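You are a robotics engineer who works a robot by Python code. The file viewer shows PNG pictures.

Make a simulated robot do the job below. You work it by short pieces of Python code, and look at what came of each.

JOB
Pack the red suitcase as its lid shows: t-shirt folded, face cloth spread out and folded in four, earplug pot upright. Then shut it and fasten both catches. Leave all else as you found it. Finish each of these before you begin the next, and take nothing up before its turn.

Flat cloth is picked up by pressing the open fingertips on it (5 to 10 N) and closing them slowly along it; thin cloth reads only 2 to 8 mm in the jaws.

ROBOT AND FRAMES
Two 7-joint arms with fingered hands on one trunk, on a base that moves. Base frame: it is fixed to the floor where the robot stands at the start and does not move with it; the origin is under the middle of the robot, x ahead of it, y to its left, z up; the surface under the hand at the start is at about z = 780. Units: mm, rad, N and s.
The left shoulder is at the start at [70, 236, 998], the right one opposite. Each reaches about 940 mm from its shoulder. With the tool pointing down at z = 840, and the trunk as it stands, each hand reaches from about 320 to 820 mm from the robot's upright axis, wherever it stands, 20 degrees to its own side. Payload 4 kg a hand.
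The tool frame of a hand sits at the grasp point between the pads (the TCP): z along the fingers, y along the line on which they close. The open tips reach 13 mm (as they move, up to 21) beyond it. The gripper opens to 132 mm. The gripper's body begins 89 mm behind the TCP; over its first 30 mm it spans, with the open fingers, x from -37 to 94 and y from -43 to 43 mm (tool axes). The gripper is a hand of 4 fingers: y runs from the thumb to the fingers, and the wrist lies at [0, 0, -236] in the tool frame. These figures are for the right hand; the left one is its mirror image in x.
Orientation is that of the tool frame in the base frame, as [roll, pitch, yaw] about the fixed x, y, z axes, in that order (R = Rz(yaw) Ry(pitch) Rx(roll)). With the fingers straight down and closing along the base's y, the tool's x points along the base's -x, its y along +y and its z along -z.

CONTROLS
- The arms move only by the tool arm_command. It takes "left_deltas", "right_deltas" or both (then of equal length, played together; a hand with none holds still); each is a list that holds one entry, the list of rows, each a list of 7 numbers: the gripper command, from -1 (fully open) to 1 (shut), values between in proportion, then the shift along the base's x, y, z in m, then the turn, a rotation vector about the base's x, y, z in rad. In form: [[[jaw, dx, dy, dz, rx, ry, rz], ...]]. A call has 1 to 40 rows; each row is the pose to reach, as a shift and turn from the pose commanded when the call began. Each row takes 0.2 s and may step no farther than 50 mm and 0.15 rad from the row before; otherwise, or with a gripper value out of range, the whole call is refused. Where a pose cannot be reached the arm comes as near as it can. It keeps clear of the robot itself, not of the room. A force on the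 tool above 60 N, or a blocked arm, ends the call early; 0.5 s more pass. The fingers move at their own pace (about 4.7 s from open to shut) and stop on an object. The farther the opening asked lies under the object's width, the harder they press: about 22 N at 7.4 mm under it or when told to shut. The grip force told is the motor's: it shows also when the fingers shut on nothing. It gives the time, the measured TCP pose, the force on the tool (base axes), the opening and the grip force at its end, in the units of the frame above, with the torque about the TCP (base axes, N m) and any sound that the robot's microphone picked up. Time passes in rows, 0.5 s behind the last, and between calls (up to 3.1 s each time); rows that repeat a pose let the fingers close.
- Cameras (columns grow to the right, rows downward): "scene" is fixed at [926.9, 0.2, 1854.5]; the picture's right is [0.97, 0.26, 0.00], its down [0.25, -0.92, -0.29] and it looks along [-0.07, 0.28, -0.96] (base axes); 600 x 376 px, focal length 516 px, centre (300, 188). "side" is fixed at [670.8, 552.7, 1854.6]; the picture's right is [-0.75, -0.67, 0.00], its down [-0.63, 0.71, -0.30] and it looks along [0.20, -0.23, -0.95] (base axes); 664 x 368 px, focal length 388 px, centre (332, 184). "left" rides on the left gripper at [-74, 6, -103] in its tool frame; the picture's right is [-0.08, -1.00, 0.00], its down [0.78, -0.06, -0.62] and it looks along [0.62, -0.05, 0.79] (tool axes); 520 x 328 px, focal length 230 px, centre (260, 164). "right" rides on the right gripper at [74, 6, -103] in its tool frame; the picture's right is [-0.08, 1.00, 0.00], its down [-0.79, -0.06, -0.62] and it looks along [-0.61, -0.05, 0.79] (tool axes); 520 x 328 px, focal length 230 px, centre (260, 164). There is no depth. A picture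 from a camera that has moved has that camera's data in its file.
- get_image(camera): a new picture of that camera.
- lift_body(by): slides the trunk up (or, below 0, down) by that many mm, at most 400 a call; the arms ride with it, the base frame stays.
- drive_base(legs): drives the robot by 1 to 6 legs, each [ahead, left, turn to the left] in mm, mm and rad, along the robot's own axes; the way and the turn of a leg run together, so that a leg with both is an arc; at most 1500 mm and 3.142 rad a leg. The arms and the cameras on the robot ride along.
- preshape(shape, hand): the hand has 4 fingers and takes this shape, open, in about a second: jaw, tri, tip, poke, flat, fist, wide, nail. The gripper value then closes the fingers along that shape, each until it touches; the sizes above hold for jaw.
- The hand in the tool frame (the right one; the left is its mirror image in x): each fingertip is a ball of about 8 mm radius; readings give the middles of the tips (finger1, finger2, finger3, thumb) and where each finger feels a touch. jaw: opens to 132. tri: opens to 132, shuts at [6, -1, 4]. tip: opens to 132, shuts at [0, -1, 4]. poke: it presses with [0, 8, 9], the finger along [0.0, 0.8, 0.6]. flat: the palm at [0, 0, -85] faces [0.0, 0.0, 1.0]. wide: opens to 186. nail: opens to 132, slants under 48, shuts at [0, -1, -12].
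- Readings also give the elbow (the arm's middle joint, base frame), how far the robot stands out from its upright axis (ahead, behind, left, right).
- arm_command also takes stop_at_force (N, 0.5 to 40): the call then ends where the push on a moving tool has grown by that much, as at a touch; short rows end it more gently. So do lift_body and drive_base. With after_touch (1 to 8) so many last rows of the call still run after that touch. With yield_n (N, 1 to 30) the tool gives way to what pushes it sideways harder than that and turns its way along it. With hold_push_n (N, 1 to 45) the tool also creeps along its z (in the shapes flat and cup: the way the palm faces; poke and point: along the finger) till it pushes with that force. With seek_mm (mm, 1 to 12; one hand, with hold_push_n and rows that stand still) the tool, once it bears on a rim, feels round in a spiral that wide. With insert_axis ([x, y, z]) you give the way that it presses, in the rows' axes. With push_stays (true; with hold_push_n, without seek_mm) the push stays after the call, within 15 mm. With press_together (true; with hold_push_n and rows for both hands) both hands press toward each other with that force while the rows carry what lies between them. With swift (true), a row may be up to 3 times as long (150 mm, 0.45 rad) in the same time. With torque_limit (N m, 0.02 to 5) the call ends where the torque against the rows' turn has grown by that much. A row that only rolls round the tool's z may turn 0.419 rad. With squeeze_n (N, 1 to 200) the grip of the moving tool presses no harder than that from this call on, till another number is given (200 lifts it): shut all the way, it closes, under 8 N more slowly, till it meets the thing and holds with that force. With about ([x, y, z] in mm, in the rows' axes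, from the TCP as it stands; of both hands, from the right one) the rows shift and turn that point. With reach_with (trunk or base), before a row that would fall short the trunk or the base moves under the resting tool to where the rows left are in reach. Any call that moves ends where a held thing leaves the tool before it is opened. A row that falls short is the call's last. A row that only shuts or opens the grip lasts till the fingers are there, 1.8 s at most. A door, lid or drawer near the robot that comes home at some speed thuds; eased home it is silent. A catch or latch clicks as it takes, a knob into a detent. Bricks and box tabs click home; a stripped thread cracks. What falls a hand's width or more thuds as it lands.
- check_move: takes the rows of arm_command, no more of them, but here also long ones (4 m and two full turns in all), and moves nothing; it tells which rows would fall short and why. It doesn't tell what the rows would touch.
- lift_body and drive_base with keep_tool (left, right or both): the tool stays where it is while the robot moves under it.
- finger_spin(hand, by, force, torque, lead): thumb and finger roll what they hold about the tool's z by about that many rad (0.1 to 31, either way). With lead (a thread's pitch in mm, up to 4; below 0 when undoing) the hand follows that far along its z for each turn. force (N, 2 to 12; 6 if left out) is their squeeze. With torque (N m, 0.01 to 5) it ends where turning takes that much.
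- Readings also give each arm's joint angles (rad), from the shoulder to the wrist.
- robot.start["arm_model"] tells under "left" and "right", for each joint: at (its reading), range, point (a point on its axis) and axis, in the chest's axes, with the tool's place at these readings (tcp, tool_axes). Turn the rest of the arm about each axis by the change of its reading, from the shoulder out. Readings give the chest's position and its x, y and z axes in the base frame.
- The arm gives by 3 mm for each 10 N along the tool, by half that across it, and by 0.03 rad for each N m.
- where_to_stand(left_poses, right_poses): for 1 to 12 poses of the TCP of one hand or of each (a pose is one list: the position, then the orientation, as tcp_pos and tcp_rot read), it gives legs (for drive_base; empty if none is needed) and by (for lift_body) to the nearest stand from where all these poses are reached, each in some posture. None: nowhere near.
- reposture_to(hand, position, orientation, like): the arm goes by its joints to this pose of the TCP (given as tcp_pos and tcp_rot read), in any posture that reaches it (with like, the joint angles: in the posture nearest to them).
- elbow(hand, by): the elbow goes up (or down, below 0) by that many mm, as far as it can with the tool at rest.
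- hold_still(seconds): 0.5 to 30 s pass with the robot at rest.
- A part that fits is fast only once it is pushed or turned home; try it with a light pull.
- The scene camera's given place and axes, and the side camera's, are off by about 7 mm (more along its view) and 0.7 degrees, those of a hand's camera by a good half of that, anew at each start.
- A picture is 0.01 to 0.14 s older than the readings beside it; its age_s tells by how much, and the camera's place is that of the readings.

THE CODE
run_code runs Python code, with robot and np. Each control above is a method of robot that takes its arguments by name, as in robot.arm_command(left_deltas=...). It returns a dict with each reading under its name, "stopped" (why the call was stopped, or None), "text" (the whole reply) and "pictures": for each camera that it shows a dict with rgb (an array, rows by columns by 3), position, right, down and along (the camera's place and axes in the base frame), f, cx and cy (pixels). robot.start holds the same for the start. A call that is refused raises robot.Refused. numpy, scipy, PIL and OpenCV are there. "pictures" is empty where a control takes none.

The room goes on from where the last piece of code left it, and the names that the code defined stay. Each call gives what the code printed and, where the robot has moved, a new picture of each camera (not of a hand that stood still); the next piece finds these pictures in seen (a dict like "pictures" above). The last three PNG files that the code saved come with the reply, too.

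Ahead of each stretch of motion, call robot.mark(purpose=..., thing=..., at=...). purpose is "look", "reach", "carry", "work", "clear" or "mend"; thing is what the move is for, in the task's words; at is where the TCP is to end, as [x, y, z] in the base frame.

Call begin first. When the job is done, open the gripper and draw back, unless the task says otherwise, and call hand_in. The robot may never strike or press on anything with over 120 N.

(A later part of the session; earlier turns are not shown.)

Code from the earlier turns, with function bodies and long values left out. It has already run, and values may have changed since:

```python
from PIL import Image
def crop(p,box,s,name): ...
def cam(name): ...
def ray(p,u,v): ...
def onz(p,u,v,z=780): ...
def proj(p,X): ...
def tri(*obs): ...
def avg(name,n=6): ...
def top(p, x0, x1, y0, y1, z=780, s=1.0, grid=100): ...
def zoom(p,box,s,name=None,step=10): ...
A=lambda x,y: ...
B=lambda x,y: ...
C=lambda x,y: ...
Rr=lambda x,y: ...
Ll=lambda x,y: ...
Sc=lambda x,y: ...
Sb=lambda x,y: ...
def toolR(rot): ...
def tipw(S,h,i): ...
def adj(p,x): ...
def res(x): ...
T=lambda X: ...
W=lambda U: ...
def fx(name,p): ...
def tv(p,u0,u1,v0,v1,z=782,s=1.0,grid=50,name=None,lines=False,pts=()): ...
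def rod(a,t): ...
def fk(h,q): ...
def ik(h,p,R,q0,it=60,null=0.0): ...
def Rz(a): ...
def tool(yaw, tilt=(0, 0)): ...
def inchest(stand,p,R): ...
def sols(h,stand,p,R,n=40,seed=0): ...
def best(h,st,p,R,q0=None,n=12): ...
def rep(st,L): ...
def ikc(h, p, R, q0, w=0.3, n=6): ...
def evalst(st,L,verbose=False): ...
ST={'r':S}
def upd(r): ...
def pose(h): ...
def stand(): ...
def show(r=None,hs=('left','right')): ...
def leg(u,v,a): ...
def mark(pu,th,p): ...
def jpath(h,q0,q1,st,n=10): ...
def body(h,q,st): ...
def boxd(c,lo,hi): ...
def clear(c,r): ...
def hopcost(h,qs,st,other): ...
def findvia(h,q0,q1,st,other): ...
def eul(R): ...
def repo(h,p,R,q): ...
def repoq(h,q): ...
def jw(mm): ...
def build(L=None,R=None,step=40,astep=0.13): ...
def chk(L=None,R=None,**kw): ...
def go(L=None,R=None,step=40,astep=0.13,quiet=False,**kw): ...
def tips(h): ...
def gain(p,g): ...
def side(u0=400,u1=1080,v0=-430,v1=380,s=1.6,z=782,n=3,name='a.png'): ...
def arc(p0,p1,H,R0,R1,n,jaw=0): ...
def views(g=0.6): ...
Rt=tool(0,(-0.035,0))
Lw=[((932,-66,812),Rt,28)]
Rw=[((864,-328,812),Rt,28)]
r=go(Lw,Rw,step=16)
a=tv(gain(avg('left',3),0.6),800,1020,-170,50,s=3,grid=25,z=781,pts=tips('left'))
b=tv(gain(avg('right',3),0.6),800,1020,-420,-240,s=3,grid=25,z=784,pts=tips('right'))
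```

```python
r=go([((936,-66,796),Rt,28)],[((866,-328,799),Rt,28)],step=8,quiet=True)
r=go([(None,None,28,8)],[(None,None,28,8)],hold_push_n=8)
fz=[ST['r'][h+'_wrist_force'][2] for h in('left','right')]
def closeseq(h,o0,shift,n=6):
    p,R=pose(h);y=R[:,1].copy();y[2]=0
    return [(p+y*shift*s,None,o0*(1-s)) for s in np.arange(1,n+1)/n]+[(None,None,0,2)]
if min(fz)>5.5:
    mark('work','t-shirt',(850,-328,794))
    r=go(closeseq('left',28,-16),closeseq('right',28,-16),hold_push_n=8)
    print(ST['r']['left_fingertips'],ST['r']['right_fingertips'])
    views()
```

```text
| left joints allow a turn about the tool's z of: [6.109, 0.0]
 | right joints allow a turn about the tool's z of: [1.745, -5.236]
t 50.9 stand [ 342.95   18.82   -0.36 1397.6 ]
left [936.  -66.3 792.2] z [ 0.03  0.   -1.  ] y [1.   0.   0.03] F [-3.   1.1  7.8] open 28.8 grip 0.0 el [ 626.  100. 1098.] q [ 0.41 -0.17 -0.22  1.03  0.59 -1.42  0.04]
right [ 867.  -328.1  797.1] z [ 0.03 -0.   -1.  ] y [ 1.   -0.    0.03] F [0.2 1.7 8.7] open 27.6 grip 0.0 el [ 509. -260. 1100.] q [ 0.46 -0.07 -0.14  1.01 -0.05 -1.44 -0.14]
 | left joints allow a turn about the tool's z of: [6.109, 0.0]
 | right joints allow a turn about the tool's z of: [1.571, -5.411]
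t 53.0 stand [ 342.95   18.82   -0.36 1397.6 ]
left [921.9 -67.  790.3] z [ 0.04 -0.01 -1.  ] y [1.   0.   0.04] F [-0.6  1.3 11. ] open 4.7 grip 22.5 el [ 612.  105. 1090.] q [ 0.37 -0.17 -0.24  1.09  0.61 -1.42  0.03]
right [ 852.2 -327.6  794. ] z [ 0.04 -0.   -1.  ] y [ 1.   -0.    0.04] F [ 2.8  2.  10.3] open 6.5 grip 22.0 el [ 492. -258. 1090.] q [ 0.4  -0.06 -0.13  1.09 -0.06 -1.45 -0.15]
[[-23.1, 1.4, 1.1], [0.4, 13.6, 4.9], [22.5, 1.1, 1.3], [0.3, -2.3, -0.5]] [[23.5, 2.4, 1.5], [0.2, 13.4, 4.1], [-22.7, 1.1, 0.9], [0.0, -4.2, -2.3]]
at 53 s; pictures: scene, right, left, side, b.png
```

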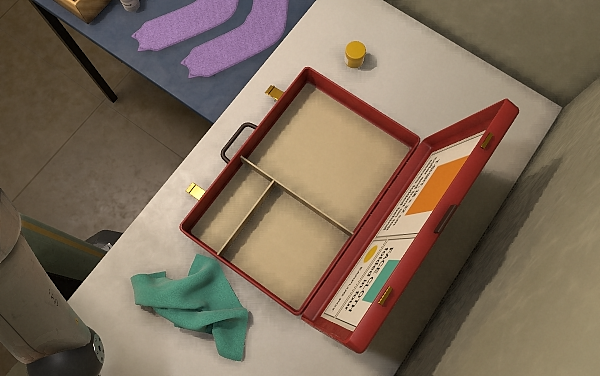

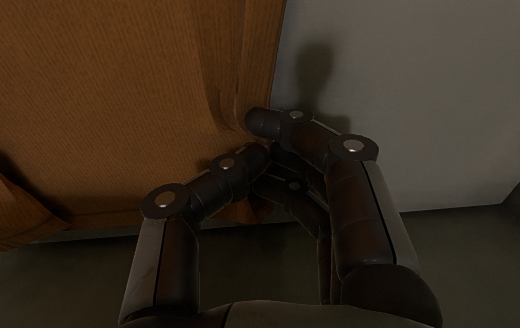

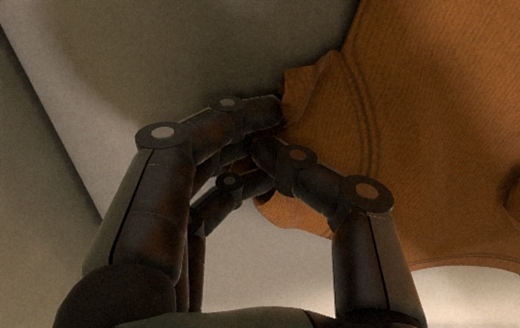

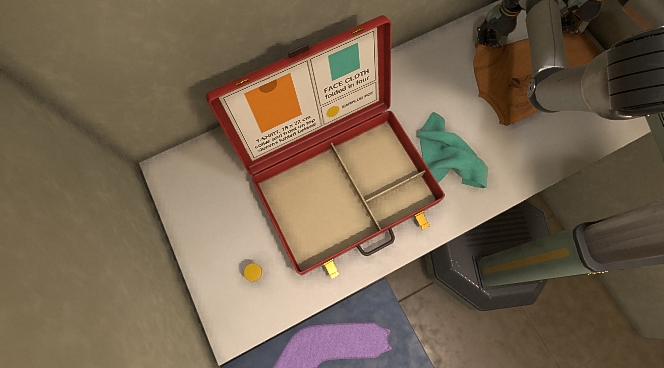

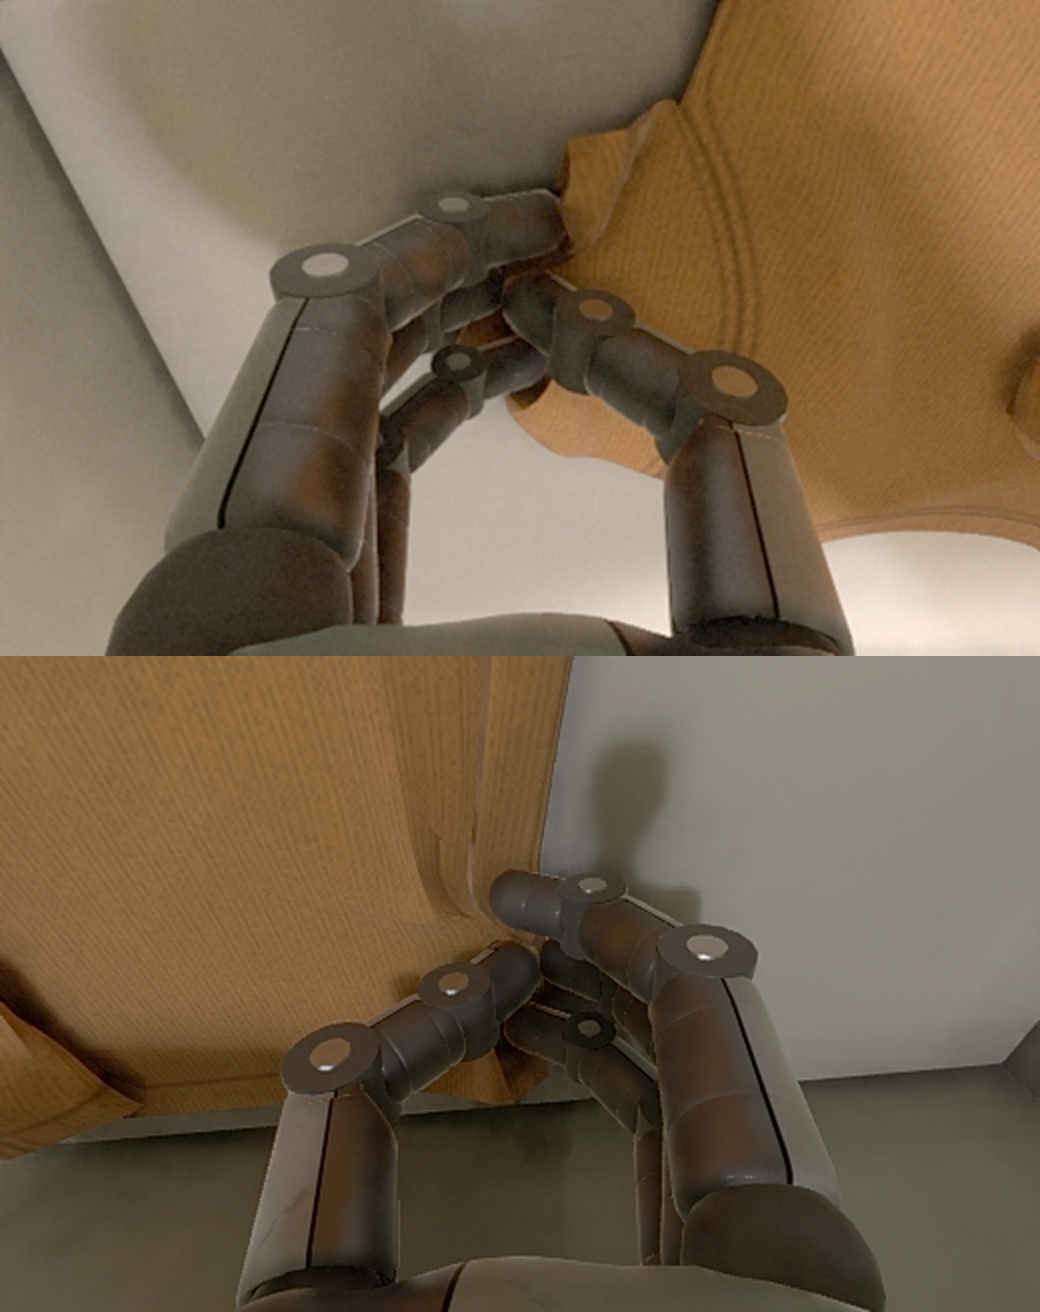

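```python
pL,RL=pose('left');pR,RR=pose('right');pL0,pR0=pL.copy(),pR.copy()
mark('work','t-shirt',(709,-66,815))
r=go([(pL+[-8,0,12],None,0,2),(pL+[-50,0,48],tool(0,(-0.12,0)),0,3)],[(pR+[-3,0,8],None,0,2),(pR+[-18,0,24],tool(0,(-0.12,0)),0,3)])
print(ST['r']['left_fingertips'],ST['r']['right_fingertips'])
side();views()
```

```text
| left joints allow a turn about the tool's z of: [5.061, -1.047]
 | right joints allow a turn about the tool's z of: [1.571, -5.411]
t 54.9 stand [ 342.86   18.79   -0.36 1397.5 ]
left [870.2 -65.7 834.4] z [ 0.12  0.   -0.99] y [ 0.99 -0.    0.12] F [-1.9  0.6  1.3] open 0.0 grip 21.9 el [ 585.  162. 1066.] q [ 0.23 -0.01 -0.55  1.46  0.79 -1.59  0.1 ]
right [ 832.4 -327.4  813.7] z [ 0.11  0.   -0.99] y [0.99 0.   0.11] F [1.  1.7 1.6] open 0.0 grip 22.2 el [ 454. -247. 1072.] q [ 0.27 -0.05 -0.1   1.32 -0.08 -1.49 -0.17]
[[-23.4, -2.7, 1.2], [-0.2, 14.8, 7.3], [23.0, -4.2, 0.1], [0.1, 1.0, -1.1]] [[22.6, -4.5, 0.2], [-0.2, 14.2, 8.4], [-22.4, -3.2, -0.1], [-0.3, 3.7, -3.2]]
at 57 s; pictures: scene, right, left, side, a.png, b.png
```

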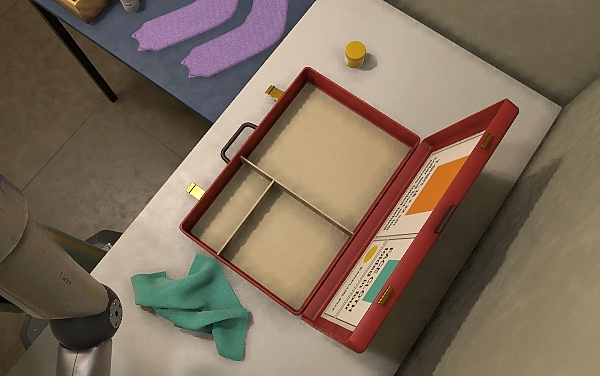

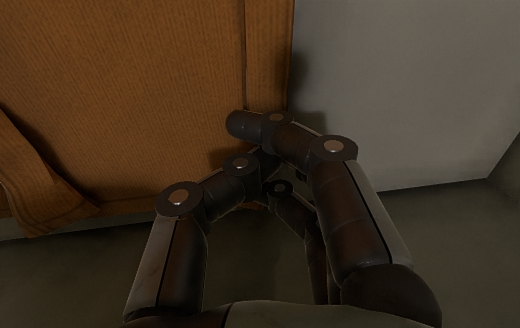

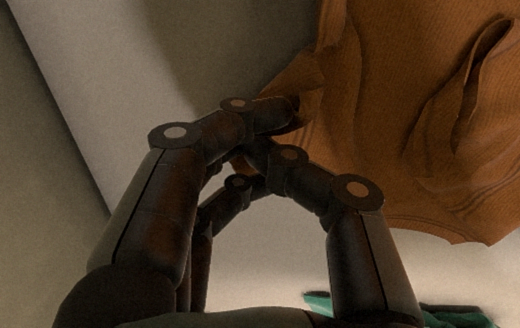

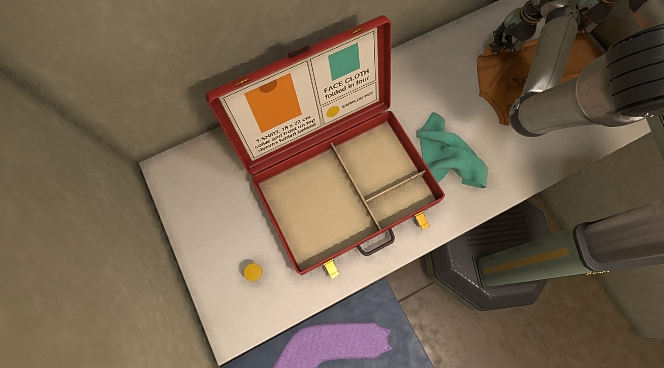

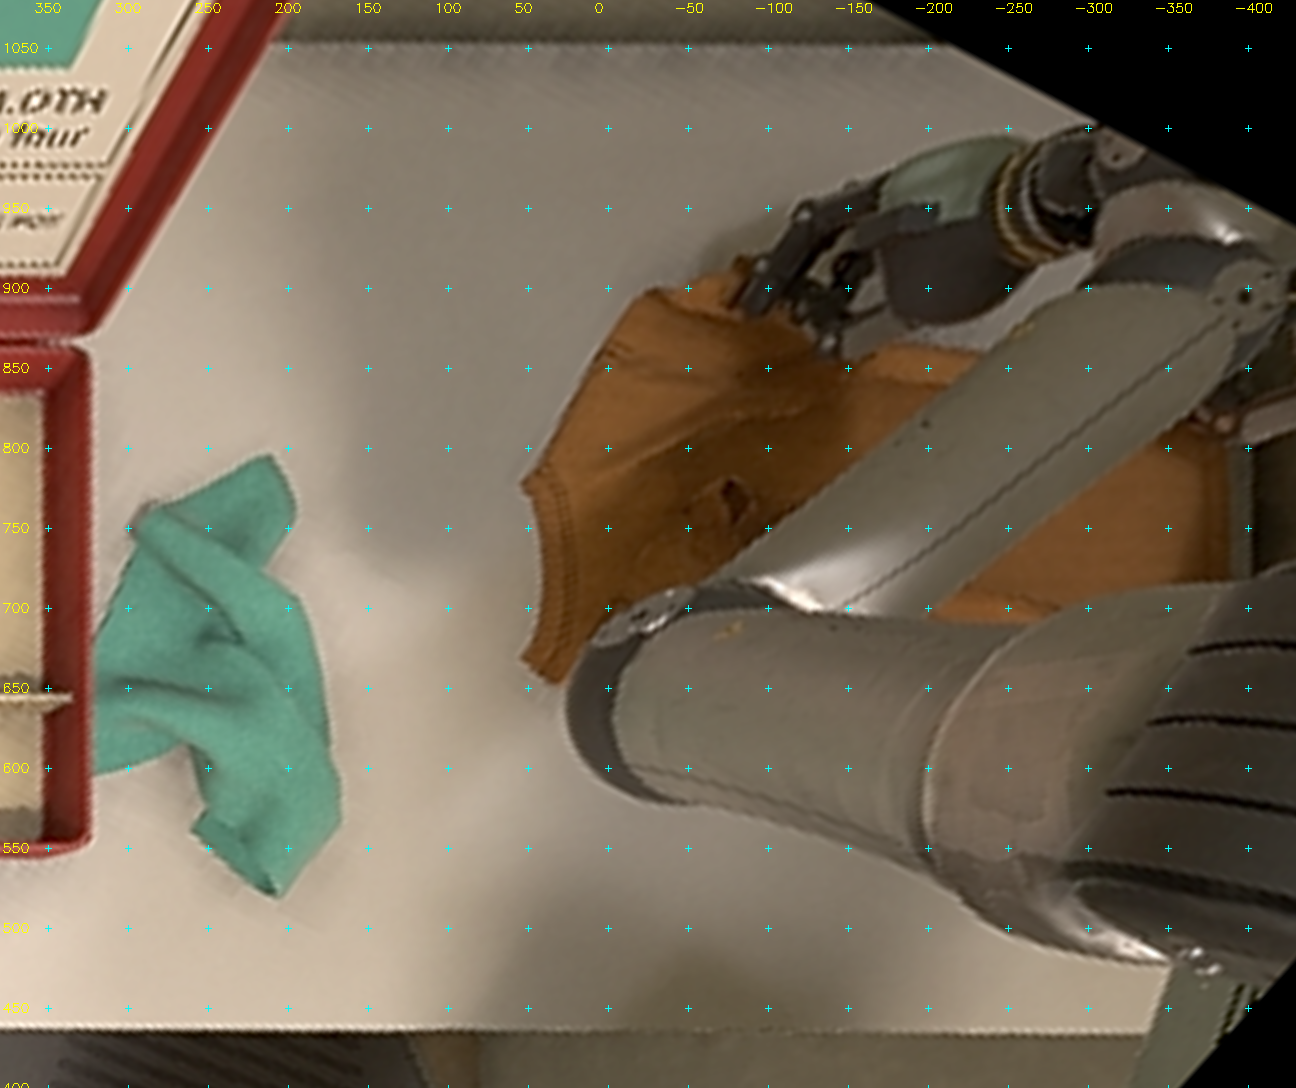

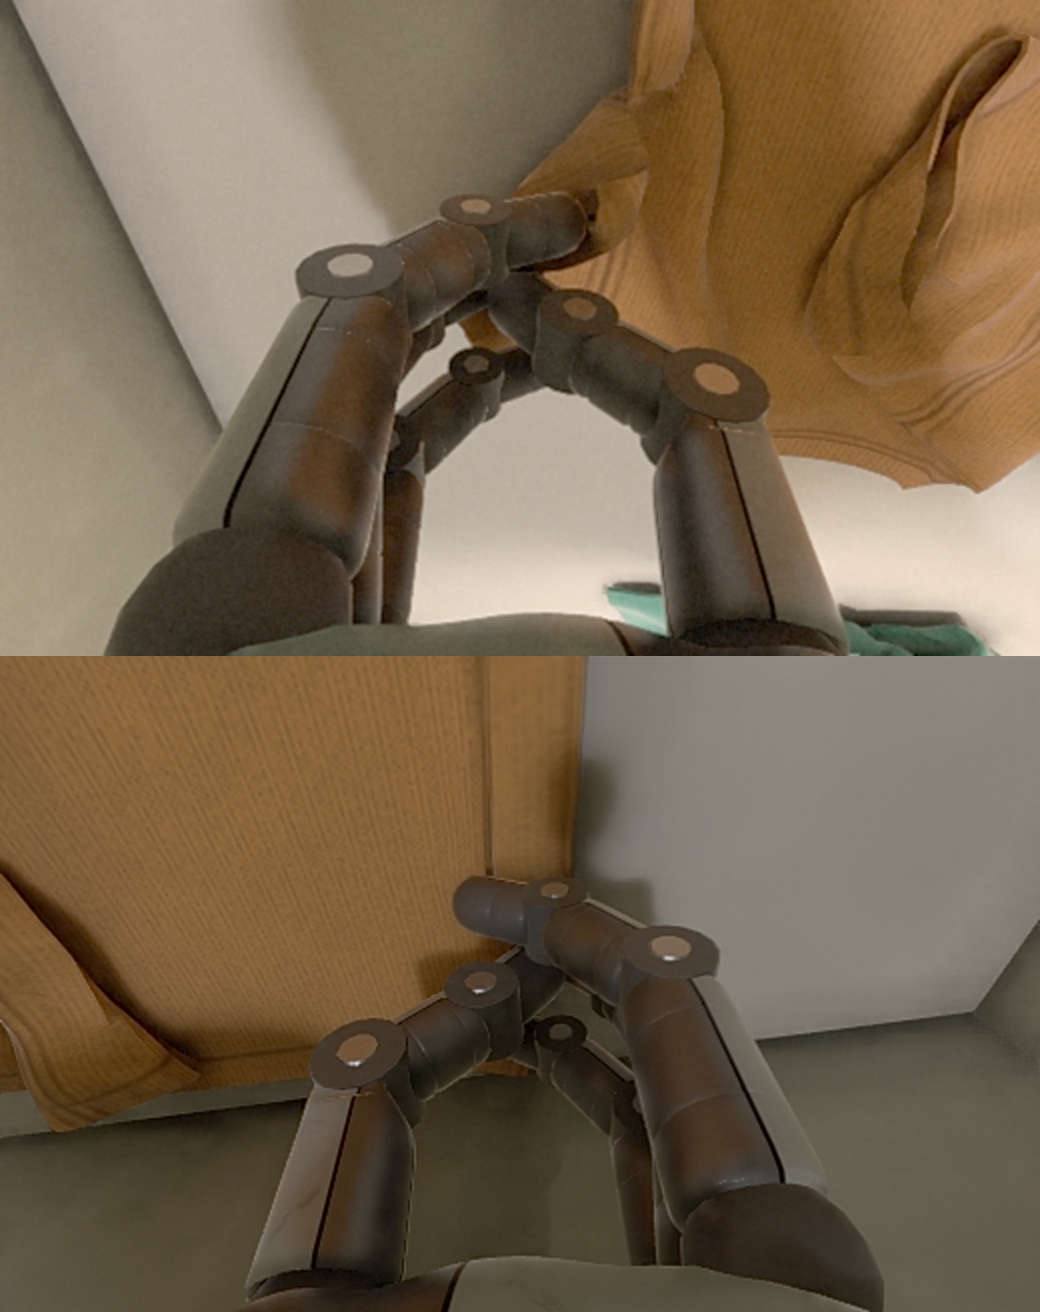

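```python
pl=avg('left',6);pr=avg('right',6)
zoom(gain(pl,0.5),(160,0,400,240),5,'a.png',20)
zoom(gain(pr,0.5),(160,0,400,240),5,'b.png',20)
a=tv(gain(pl,0.6),620,960,-190,80,s=3,grid=25,z=781,pts=tips('left'));b=tv(gain(pr,0.6),620,960,-420,-240,s=3,grid=25,z=784,pts=tips('right'))
Image.fromarray(np.hstack([a,b])).save('c.png')
print(robot.get_image(camera='left')['text'])
```

```text
taken
at 63 s; pictures: a.png, b.png, c.png
```

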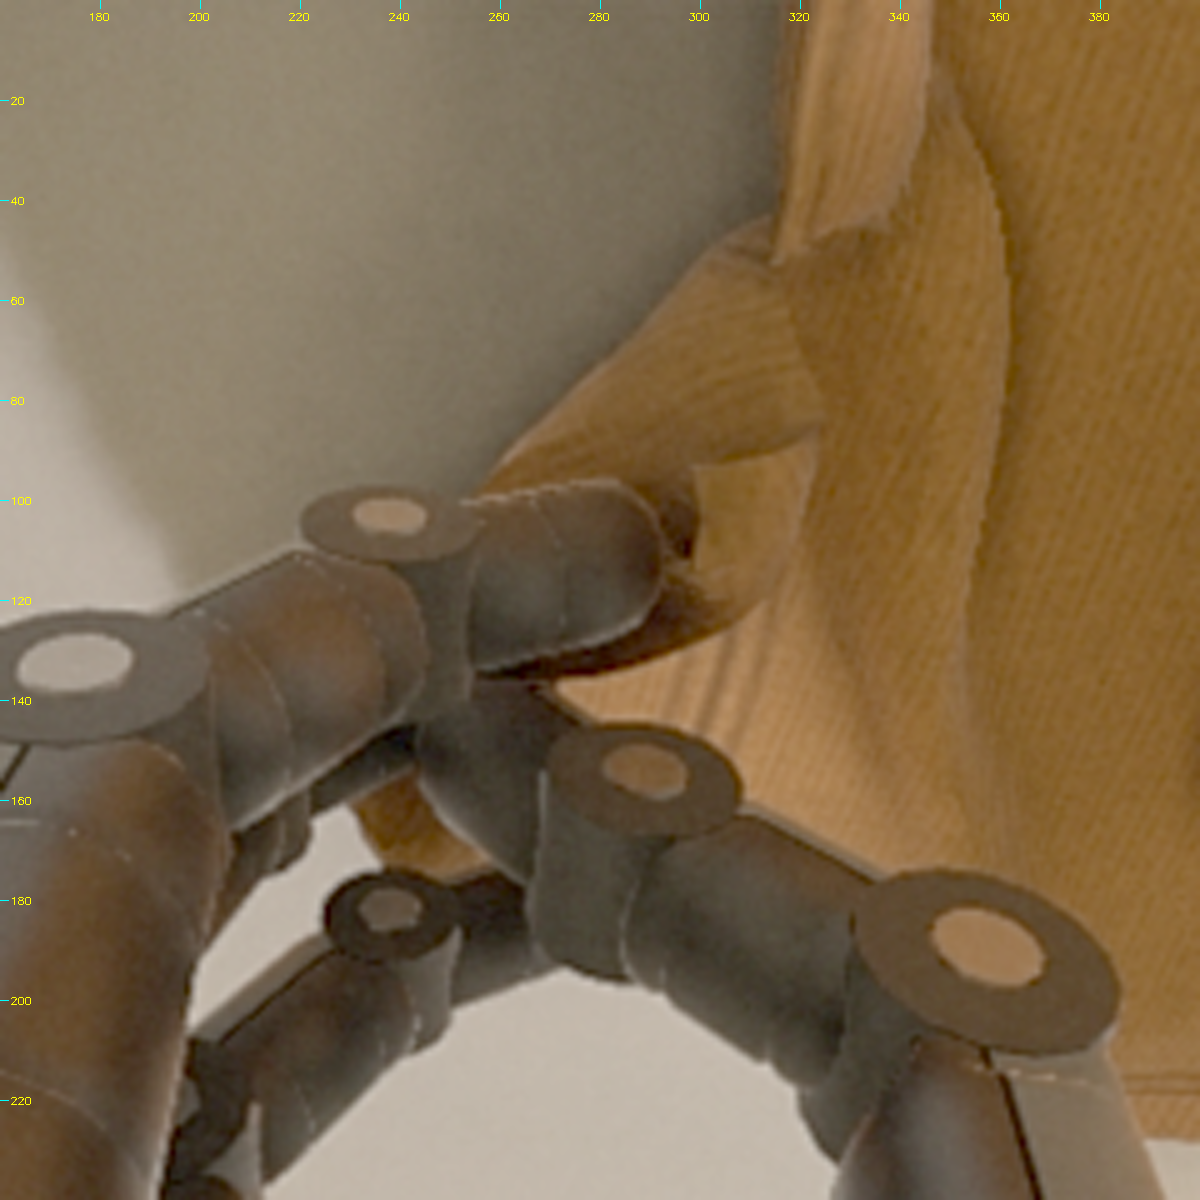

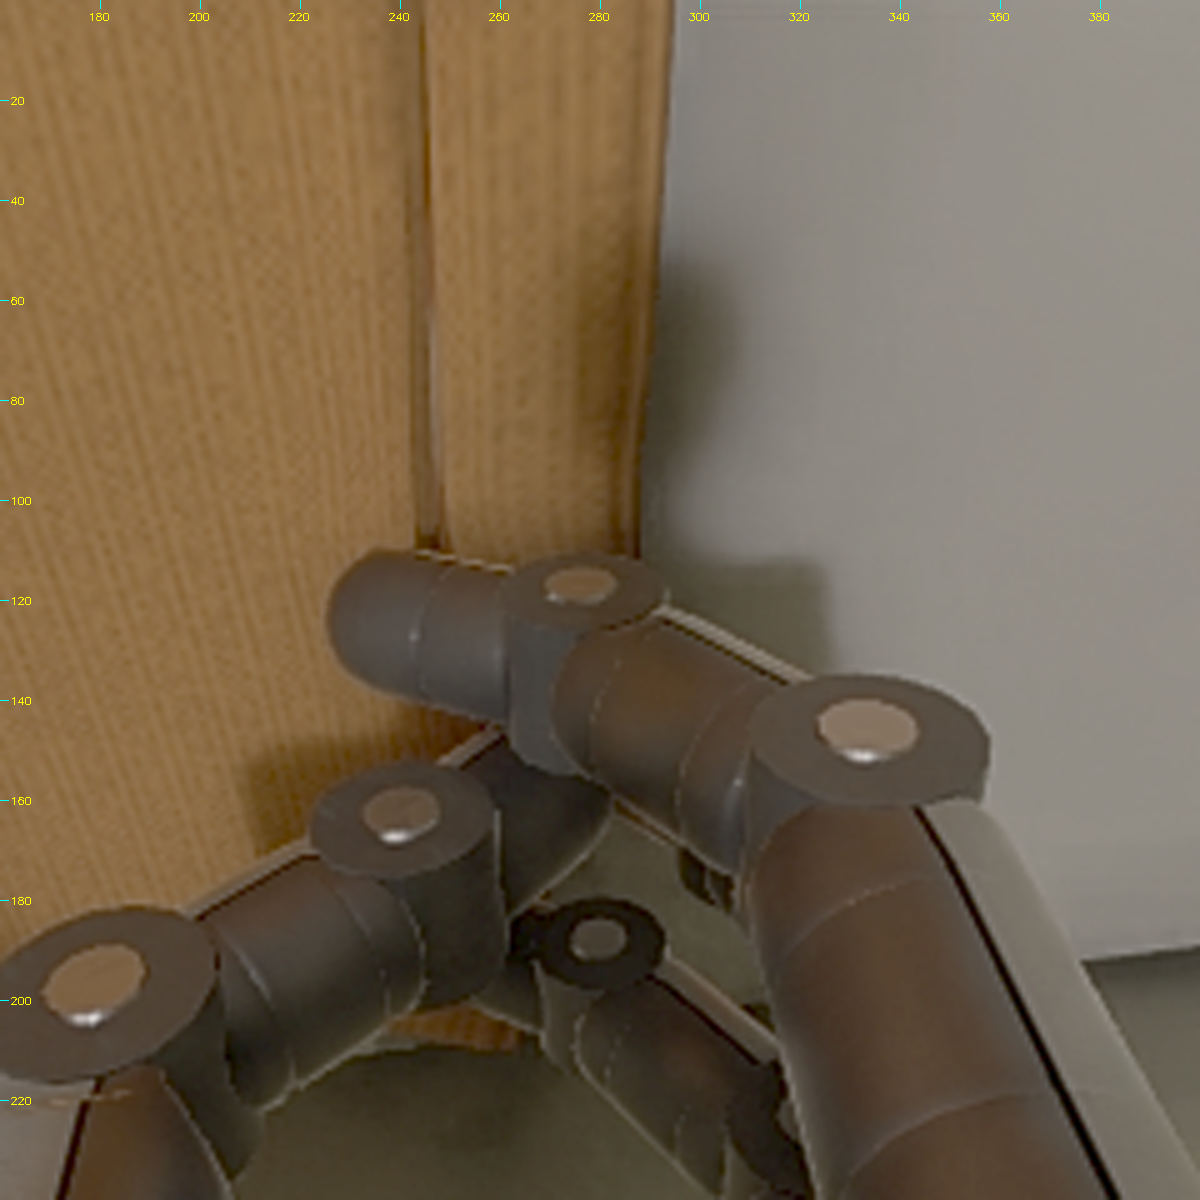

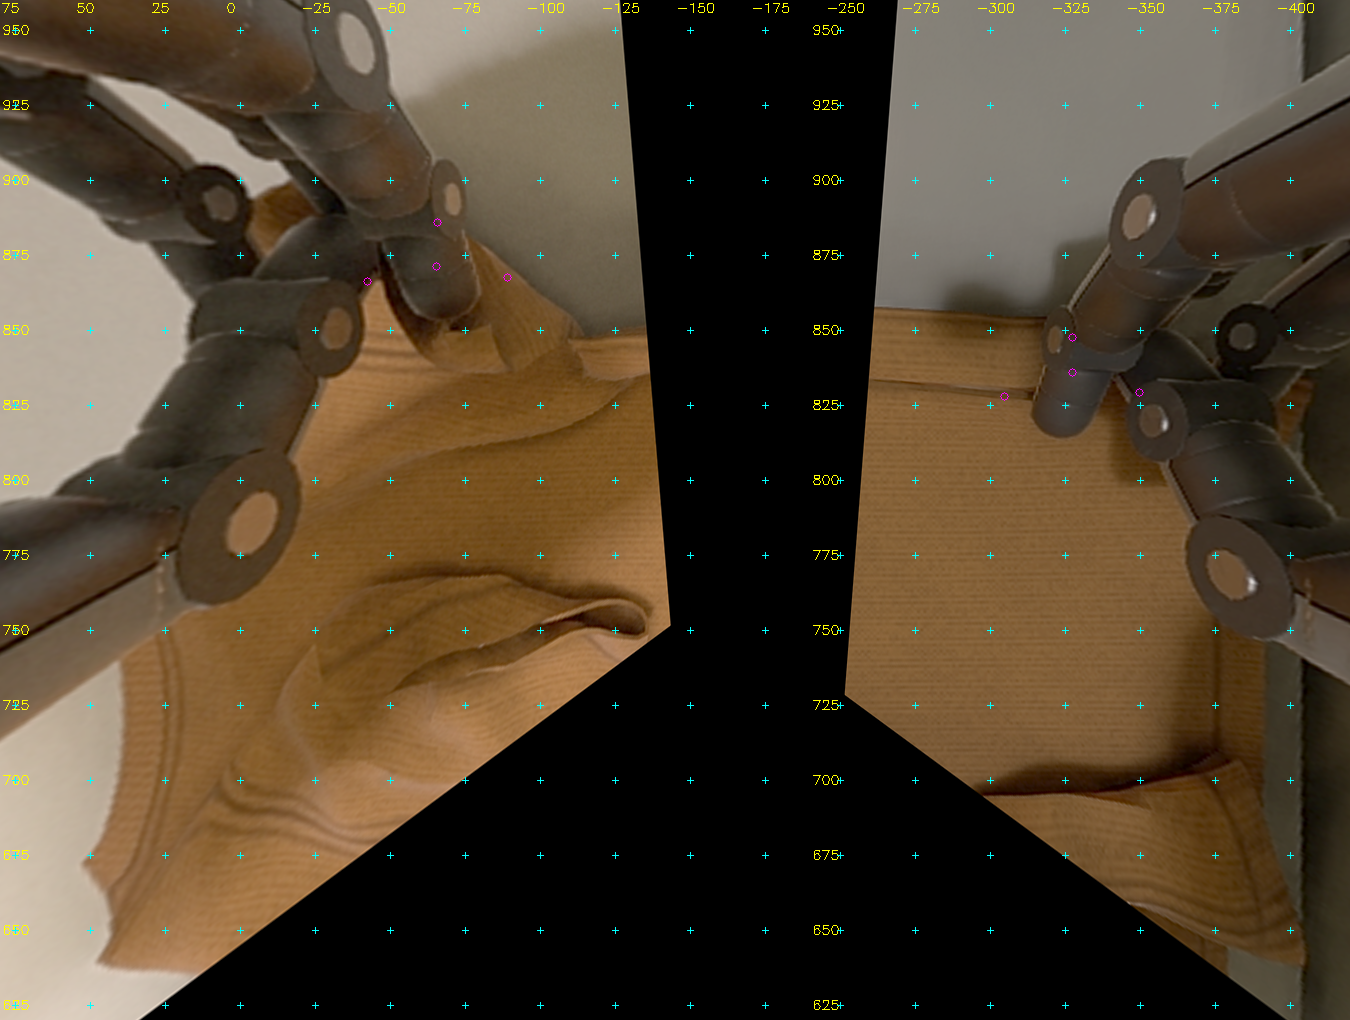

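```python
mark('mend','t-shirt',(856,-328,798))
r=go(None,[((822,-328,812),tool(0,(0.08,0)),40,5),((821,-328,802),None,40,2)],quiet=True)
r=go(None,[(None,None,40,4)],hold_push_n=5)
p,R=pose('right')
r=go(None,[(p+[36,0,0],None,40,6)],hold_push_n=5)
pr=avg('right',2)
tv(gain(pr,0.6),620,960,-420,-240,s=3,grid=25,z=784,pts=tips('right'),name='a.png')
```

```text
| right joints allow a turn about the tool's z of: [2.618, -5.236]
t 66.4 stand [ 342.95   18.82   -0.36 1397.4 ]
right [ 821.1 -328.2  800.1] z [-0.08  0.   -1.  ] y [ 1.   -0.   -0.08] F [1.1 1.5 2.9] open 39.1 grip 0.0 el [ 486. -261. 1087.] q [ 0.38 -0.04 -0.15  1.14 -0.06 -1.59 -0.14]
 | right joints allow a turn about the tool's z of: [2.618, -5.236]
t 68.2 stand [ 342.95   18.82   -0.36 1397.5 ]
right [ 857.6 -328.1  798.5] z [-0.07 -0.   -1.  ] y [ 1.   -0.   -0.07] F [0.  1.9 5.8] open 39.7 grip 0.0 el [ 526. -266. 1111.] q [ 0.51 -0.07 -0.15  0.93 -0.05 -1.52 -0.13]
at 68 s; pictures: scene, right, side, a.png
```

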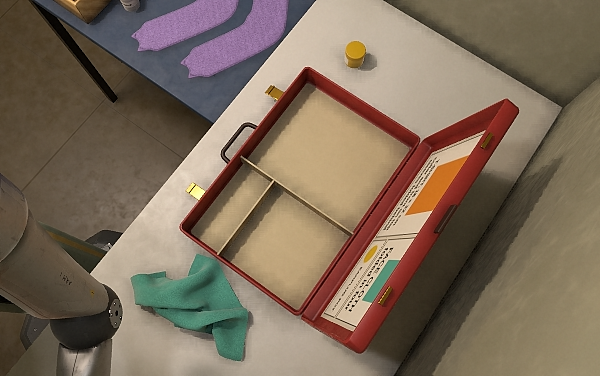

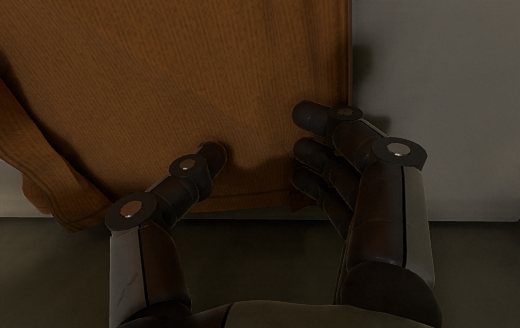

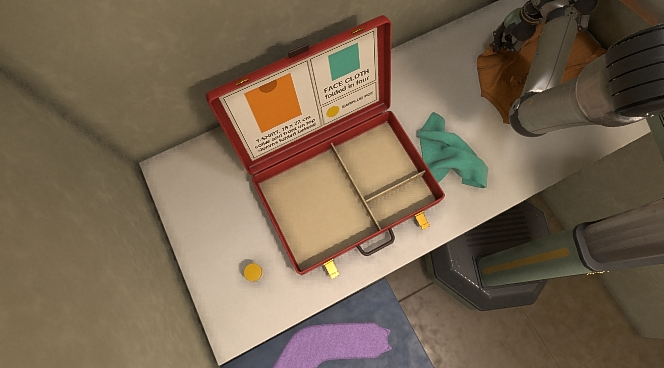

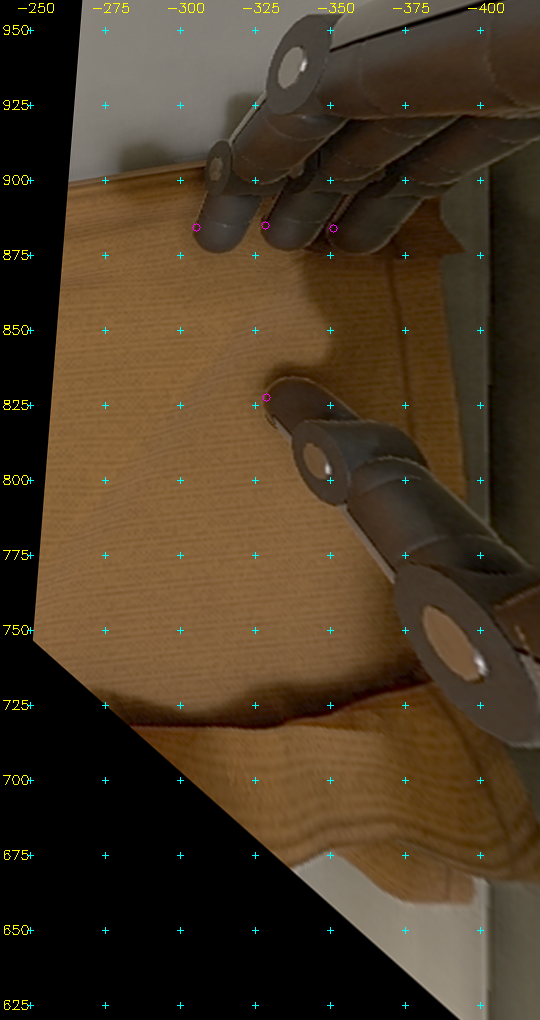

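```python
r=upd(robot.hold_still(seconds=0.5)) if False else None
show()
side(n=2);views()
```

```text
t 68.2 stand [ 342.95   18.82   -0.36 1397.5 ]
left [870.1 -65.8 834.3] z [ 0.12  0.   -0.99] y [ 0.99 -0.    0.12] F [-1.7  0.4  1.3] open 0.0 grip 21.9 el [ 585.  162. 1066.] q [ 0.23 -0.01 -0.55  1.46  0.79 -1.59  0.1 ]
right [ 857.6 -328.1  798.5] z [-0.07 -0.   -1.  ] y [ 1.   -0.   -0.07] F [0.  1.9 5.8] open 39.7 grip 0.0 el [ 526. -266. 1111.] q [ 0.51 -0.07 -0.15  0.93 -0.05 -1.52 -0.13]
at 68 s; pictures: a.png, b.png
```

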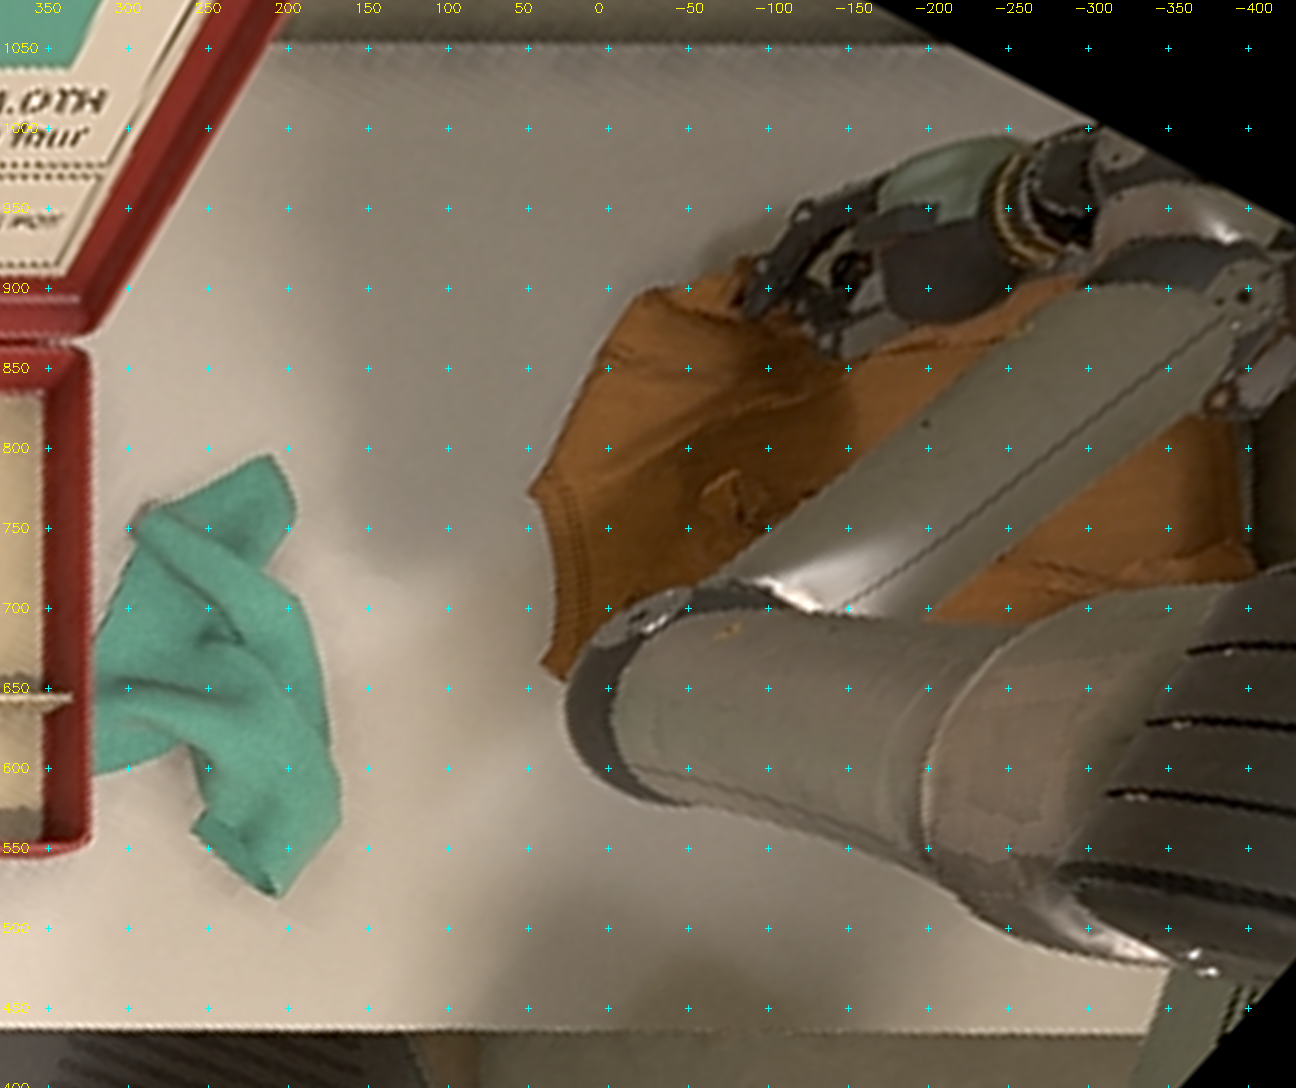

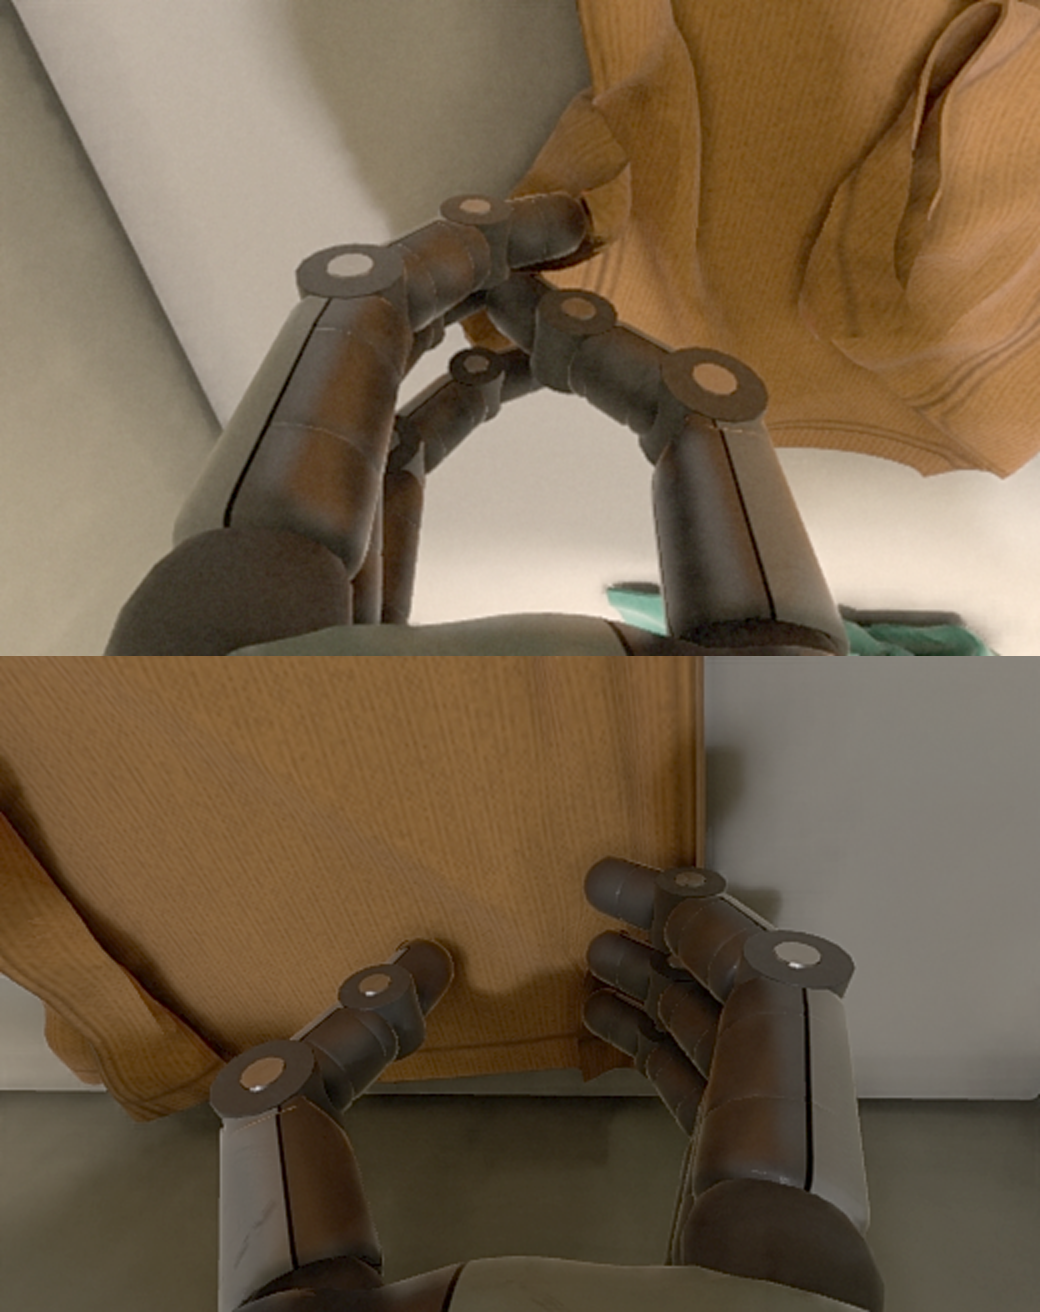

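```python
mark('mend','t-shirt',(862,-330,796))
R1=tool(0.12,(-0.04,0))
r=go(None,[((860,-328,807),None,40,1),((878,-331,806),R1,36,2),((879,-331,799),R1,36,2)],quiet=True)
r=go(None,[(None,None,36,7)],hold_push_n=9)
pr=avg('right',1);a=tv(gain(pr,0.6),760,960,-420,-240,s=3,grid=25,z=784,pts=tips('right'))
if ST['r']['right_wrist_force'][2]>5.5:
    p,R=pose('right');n=8
    seq=[(p+np.array([-17,-2,0])*s,tool(0.12,(-0.04-0.12*s,0)),36*(1-s)) for s in np.arange(1,n+1)/n]+[(None,None,0,3)]
    r=go(None,seq,hold_push_n=9,squeeze_n=10)
    print(ST['r']['right_fingertips'])
    zoom(gain(avg('right',2),0.5),(160,0,400,240),4,'b.png',20)
Image.fromarray(a).save('a.png')
```

```text
 | right joints allow a turn about the tool's z of: [1.92, -5.236]
t 71.5 stand [ 342.95   18.82   -0.36 1397.5 ]
right [ 879.3 -331.6  797.2] z [ 0.03 -0.   -1.  ] y [0.99 0.12 0.03] F [-0.4  0.8  9.9] open 36.0 grip 0.0 el [ 524. -268. 1111.] q [ 0.51 -0.06 -0.14  0.93 -0.12 -1.42 -0.21]
 | right joints allow a turn about the tool's z of: [1.047, -5.236]
t 74.0 stand [ 342.95   18.82   -0.36 1397.8 ]
right [ 864.2 -332.4  793.3] z [ 0.17  0.01 -0.99] y [0.98 0.12 0.17] F [ 0.7  1.5 10.2] open 10.8 grip 9.7 el [ 475. -257. 1082.] q [ 0.35 -0.05 -0.09  1.16 -0.15 -1.34 -0.23]
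[[23.8, 11.2, 4.0], [0.3, 12.9, 3.9], [-22.7, 10.6, 3.2], [0.5, -5.5, 1.0]]
at 74 s; pictures: scene, right, side, b.png, a.png
```

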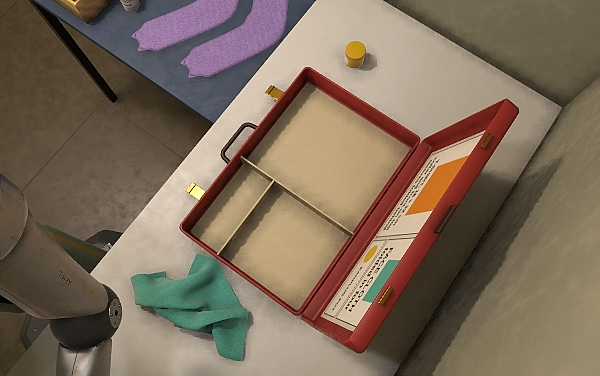

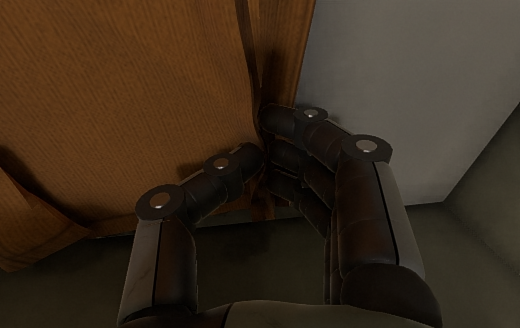

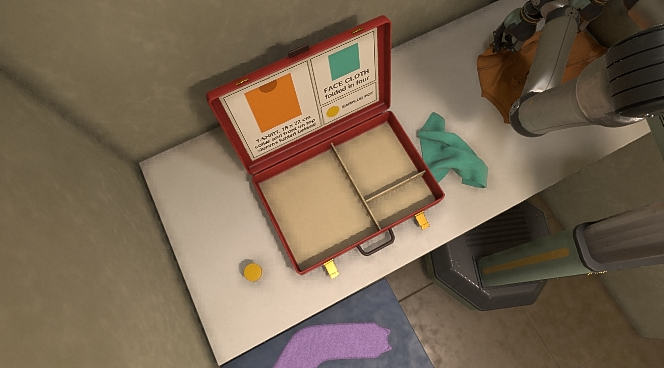

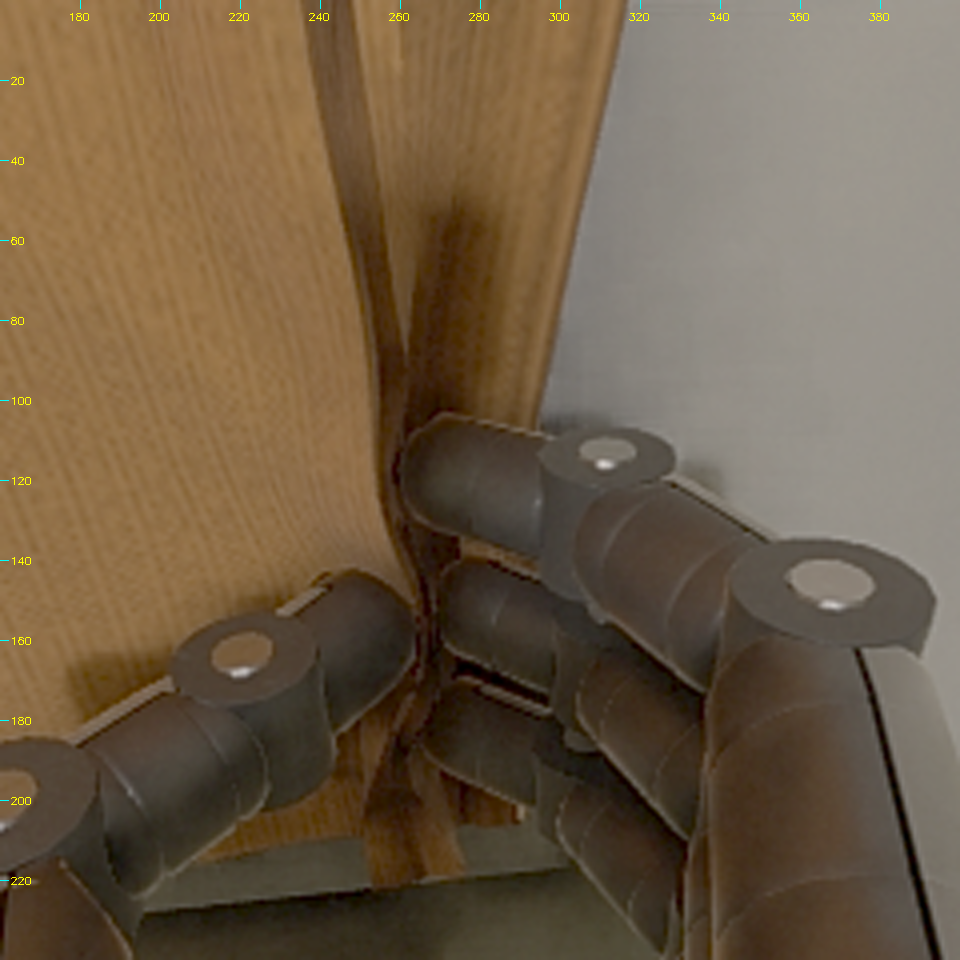

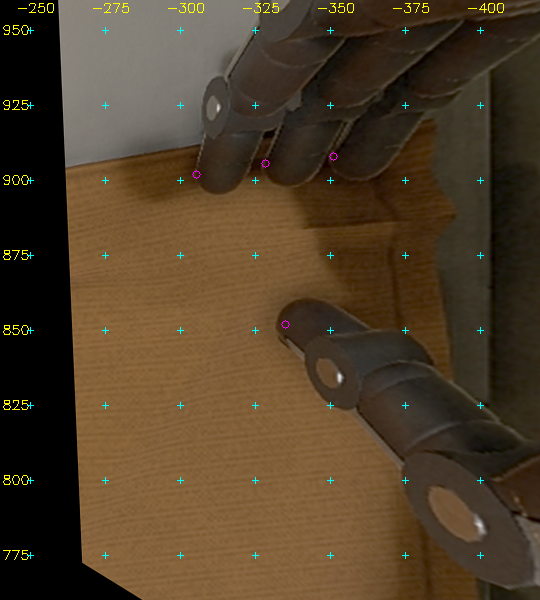

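```python
mark('work','t-shirt',(716,-78,817))
Lw=[((845,-68,862),tool(0,(-0.2,0)),0,3),((820,-71,878),tool(0,(-0.27,0)),0,2),((790,-73,872),tool(0,(-0.35,0)),0,2),((745,-76,838),tool(0,(-0.47,0)),0,4),((718,-78,819),tool(0,(-0.5,0)),0,3)]
Rw=[((858,-332,812),tool(0.1,(-0.2,0.02)),0,3),((848,-332,822),tool(0.1,(-0.27,0.04)),0,2),((836,-333,825),tool(0.08,(-0.35,0.05)),0,2),((818,-333,818),tool(0.07,(-0.47,0.05)),0,4),((808,-333,813),tool(0.07,(-0.5,0.05)),0,3)]
chk(Lw,Rw)
r=go(Lw,Rw)
side(n=1);views()
```

```text
rows 14
every row is in reach
left fingertips at the last pose, as now bent (base frame): [[633.0, -346.0, 816.0], [662.0, -333.0, 819.0], [649.0, -303.0, 816.0], [646.0, -327.0, 820.0]]
right fingertips at the last pose, as now bent (base frame): [[653.0, -578.0, 807.0], [650.0, -600.0, 810.0], [639.0, -621.0, 811.0], [632.0, -595.0, 806.0]]
 | left joints allow a turn about the tool's z of: [5.934, -2.269]
 | right joints allow a turn about the tool's z of: [0.524, -5.061]
t 77.9 stand [ 342.95   18.82   -0.36 1397.7 ]
left [718.2 -78.5 819.2] z [ 0.48 -0.   -0.88] y [0.88 0.   0.48] F [-2.4 -0.6  1.3] open 0.0 grip 22.1 el [ 669.  232. 1097.] q [ 0.51  0.3  -1.77  1.72  1.12 -1.58  0.96]
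right [ 805.5 -333.8  808.3] z [ 0.48 -0.05 -0.88] y [0.88 0.08 0.47] F [0.6 1.5 1.1] open 7.4 grip 10.5 el [ 346. -227. 1049.] q [-0.05 -0.01 -0.05  1.61 -0.18 -1.07 -0.2 ]
at 78 s; pictures: scene, right, left, side, a.png, b.png
```

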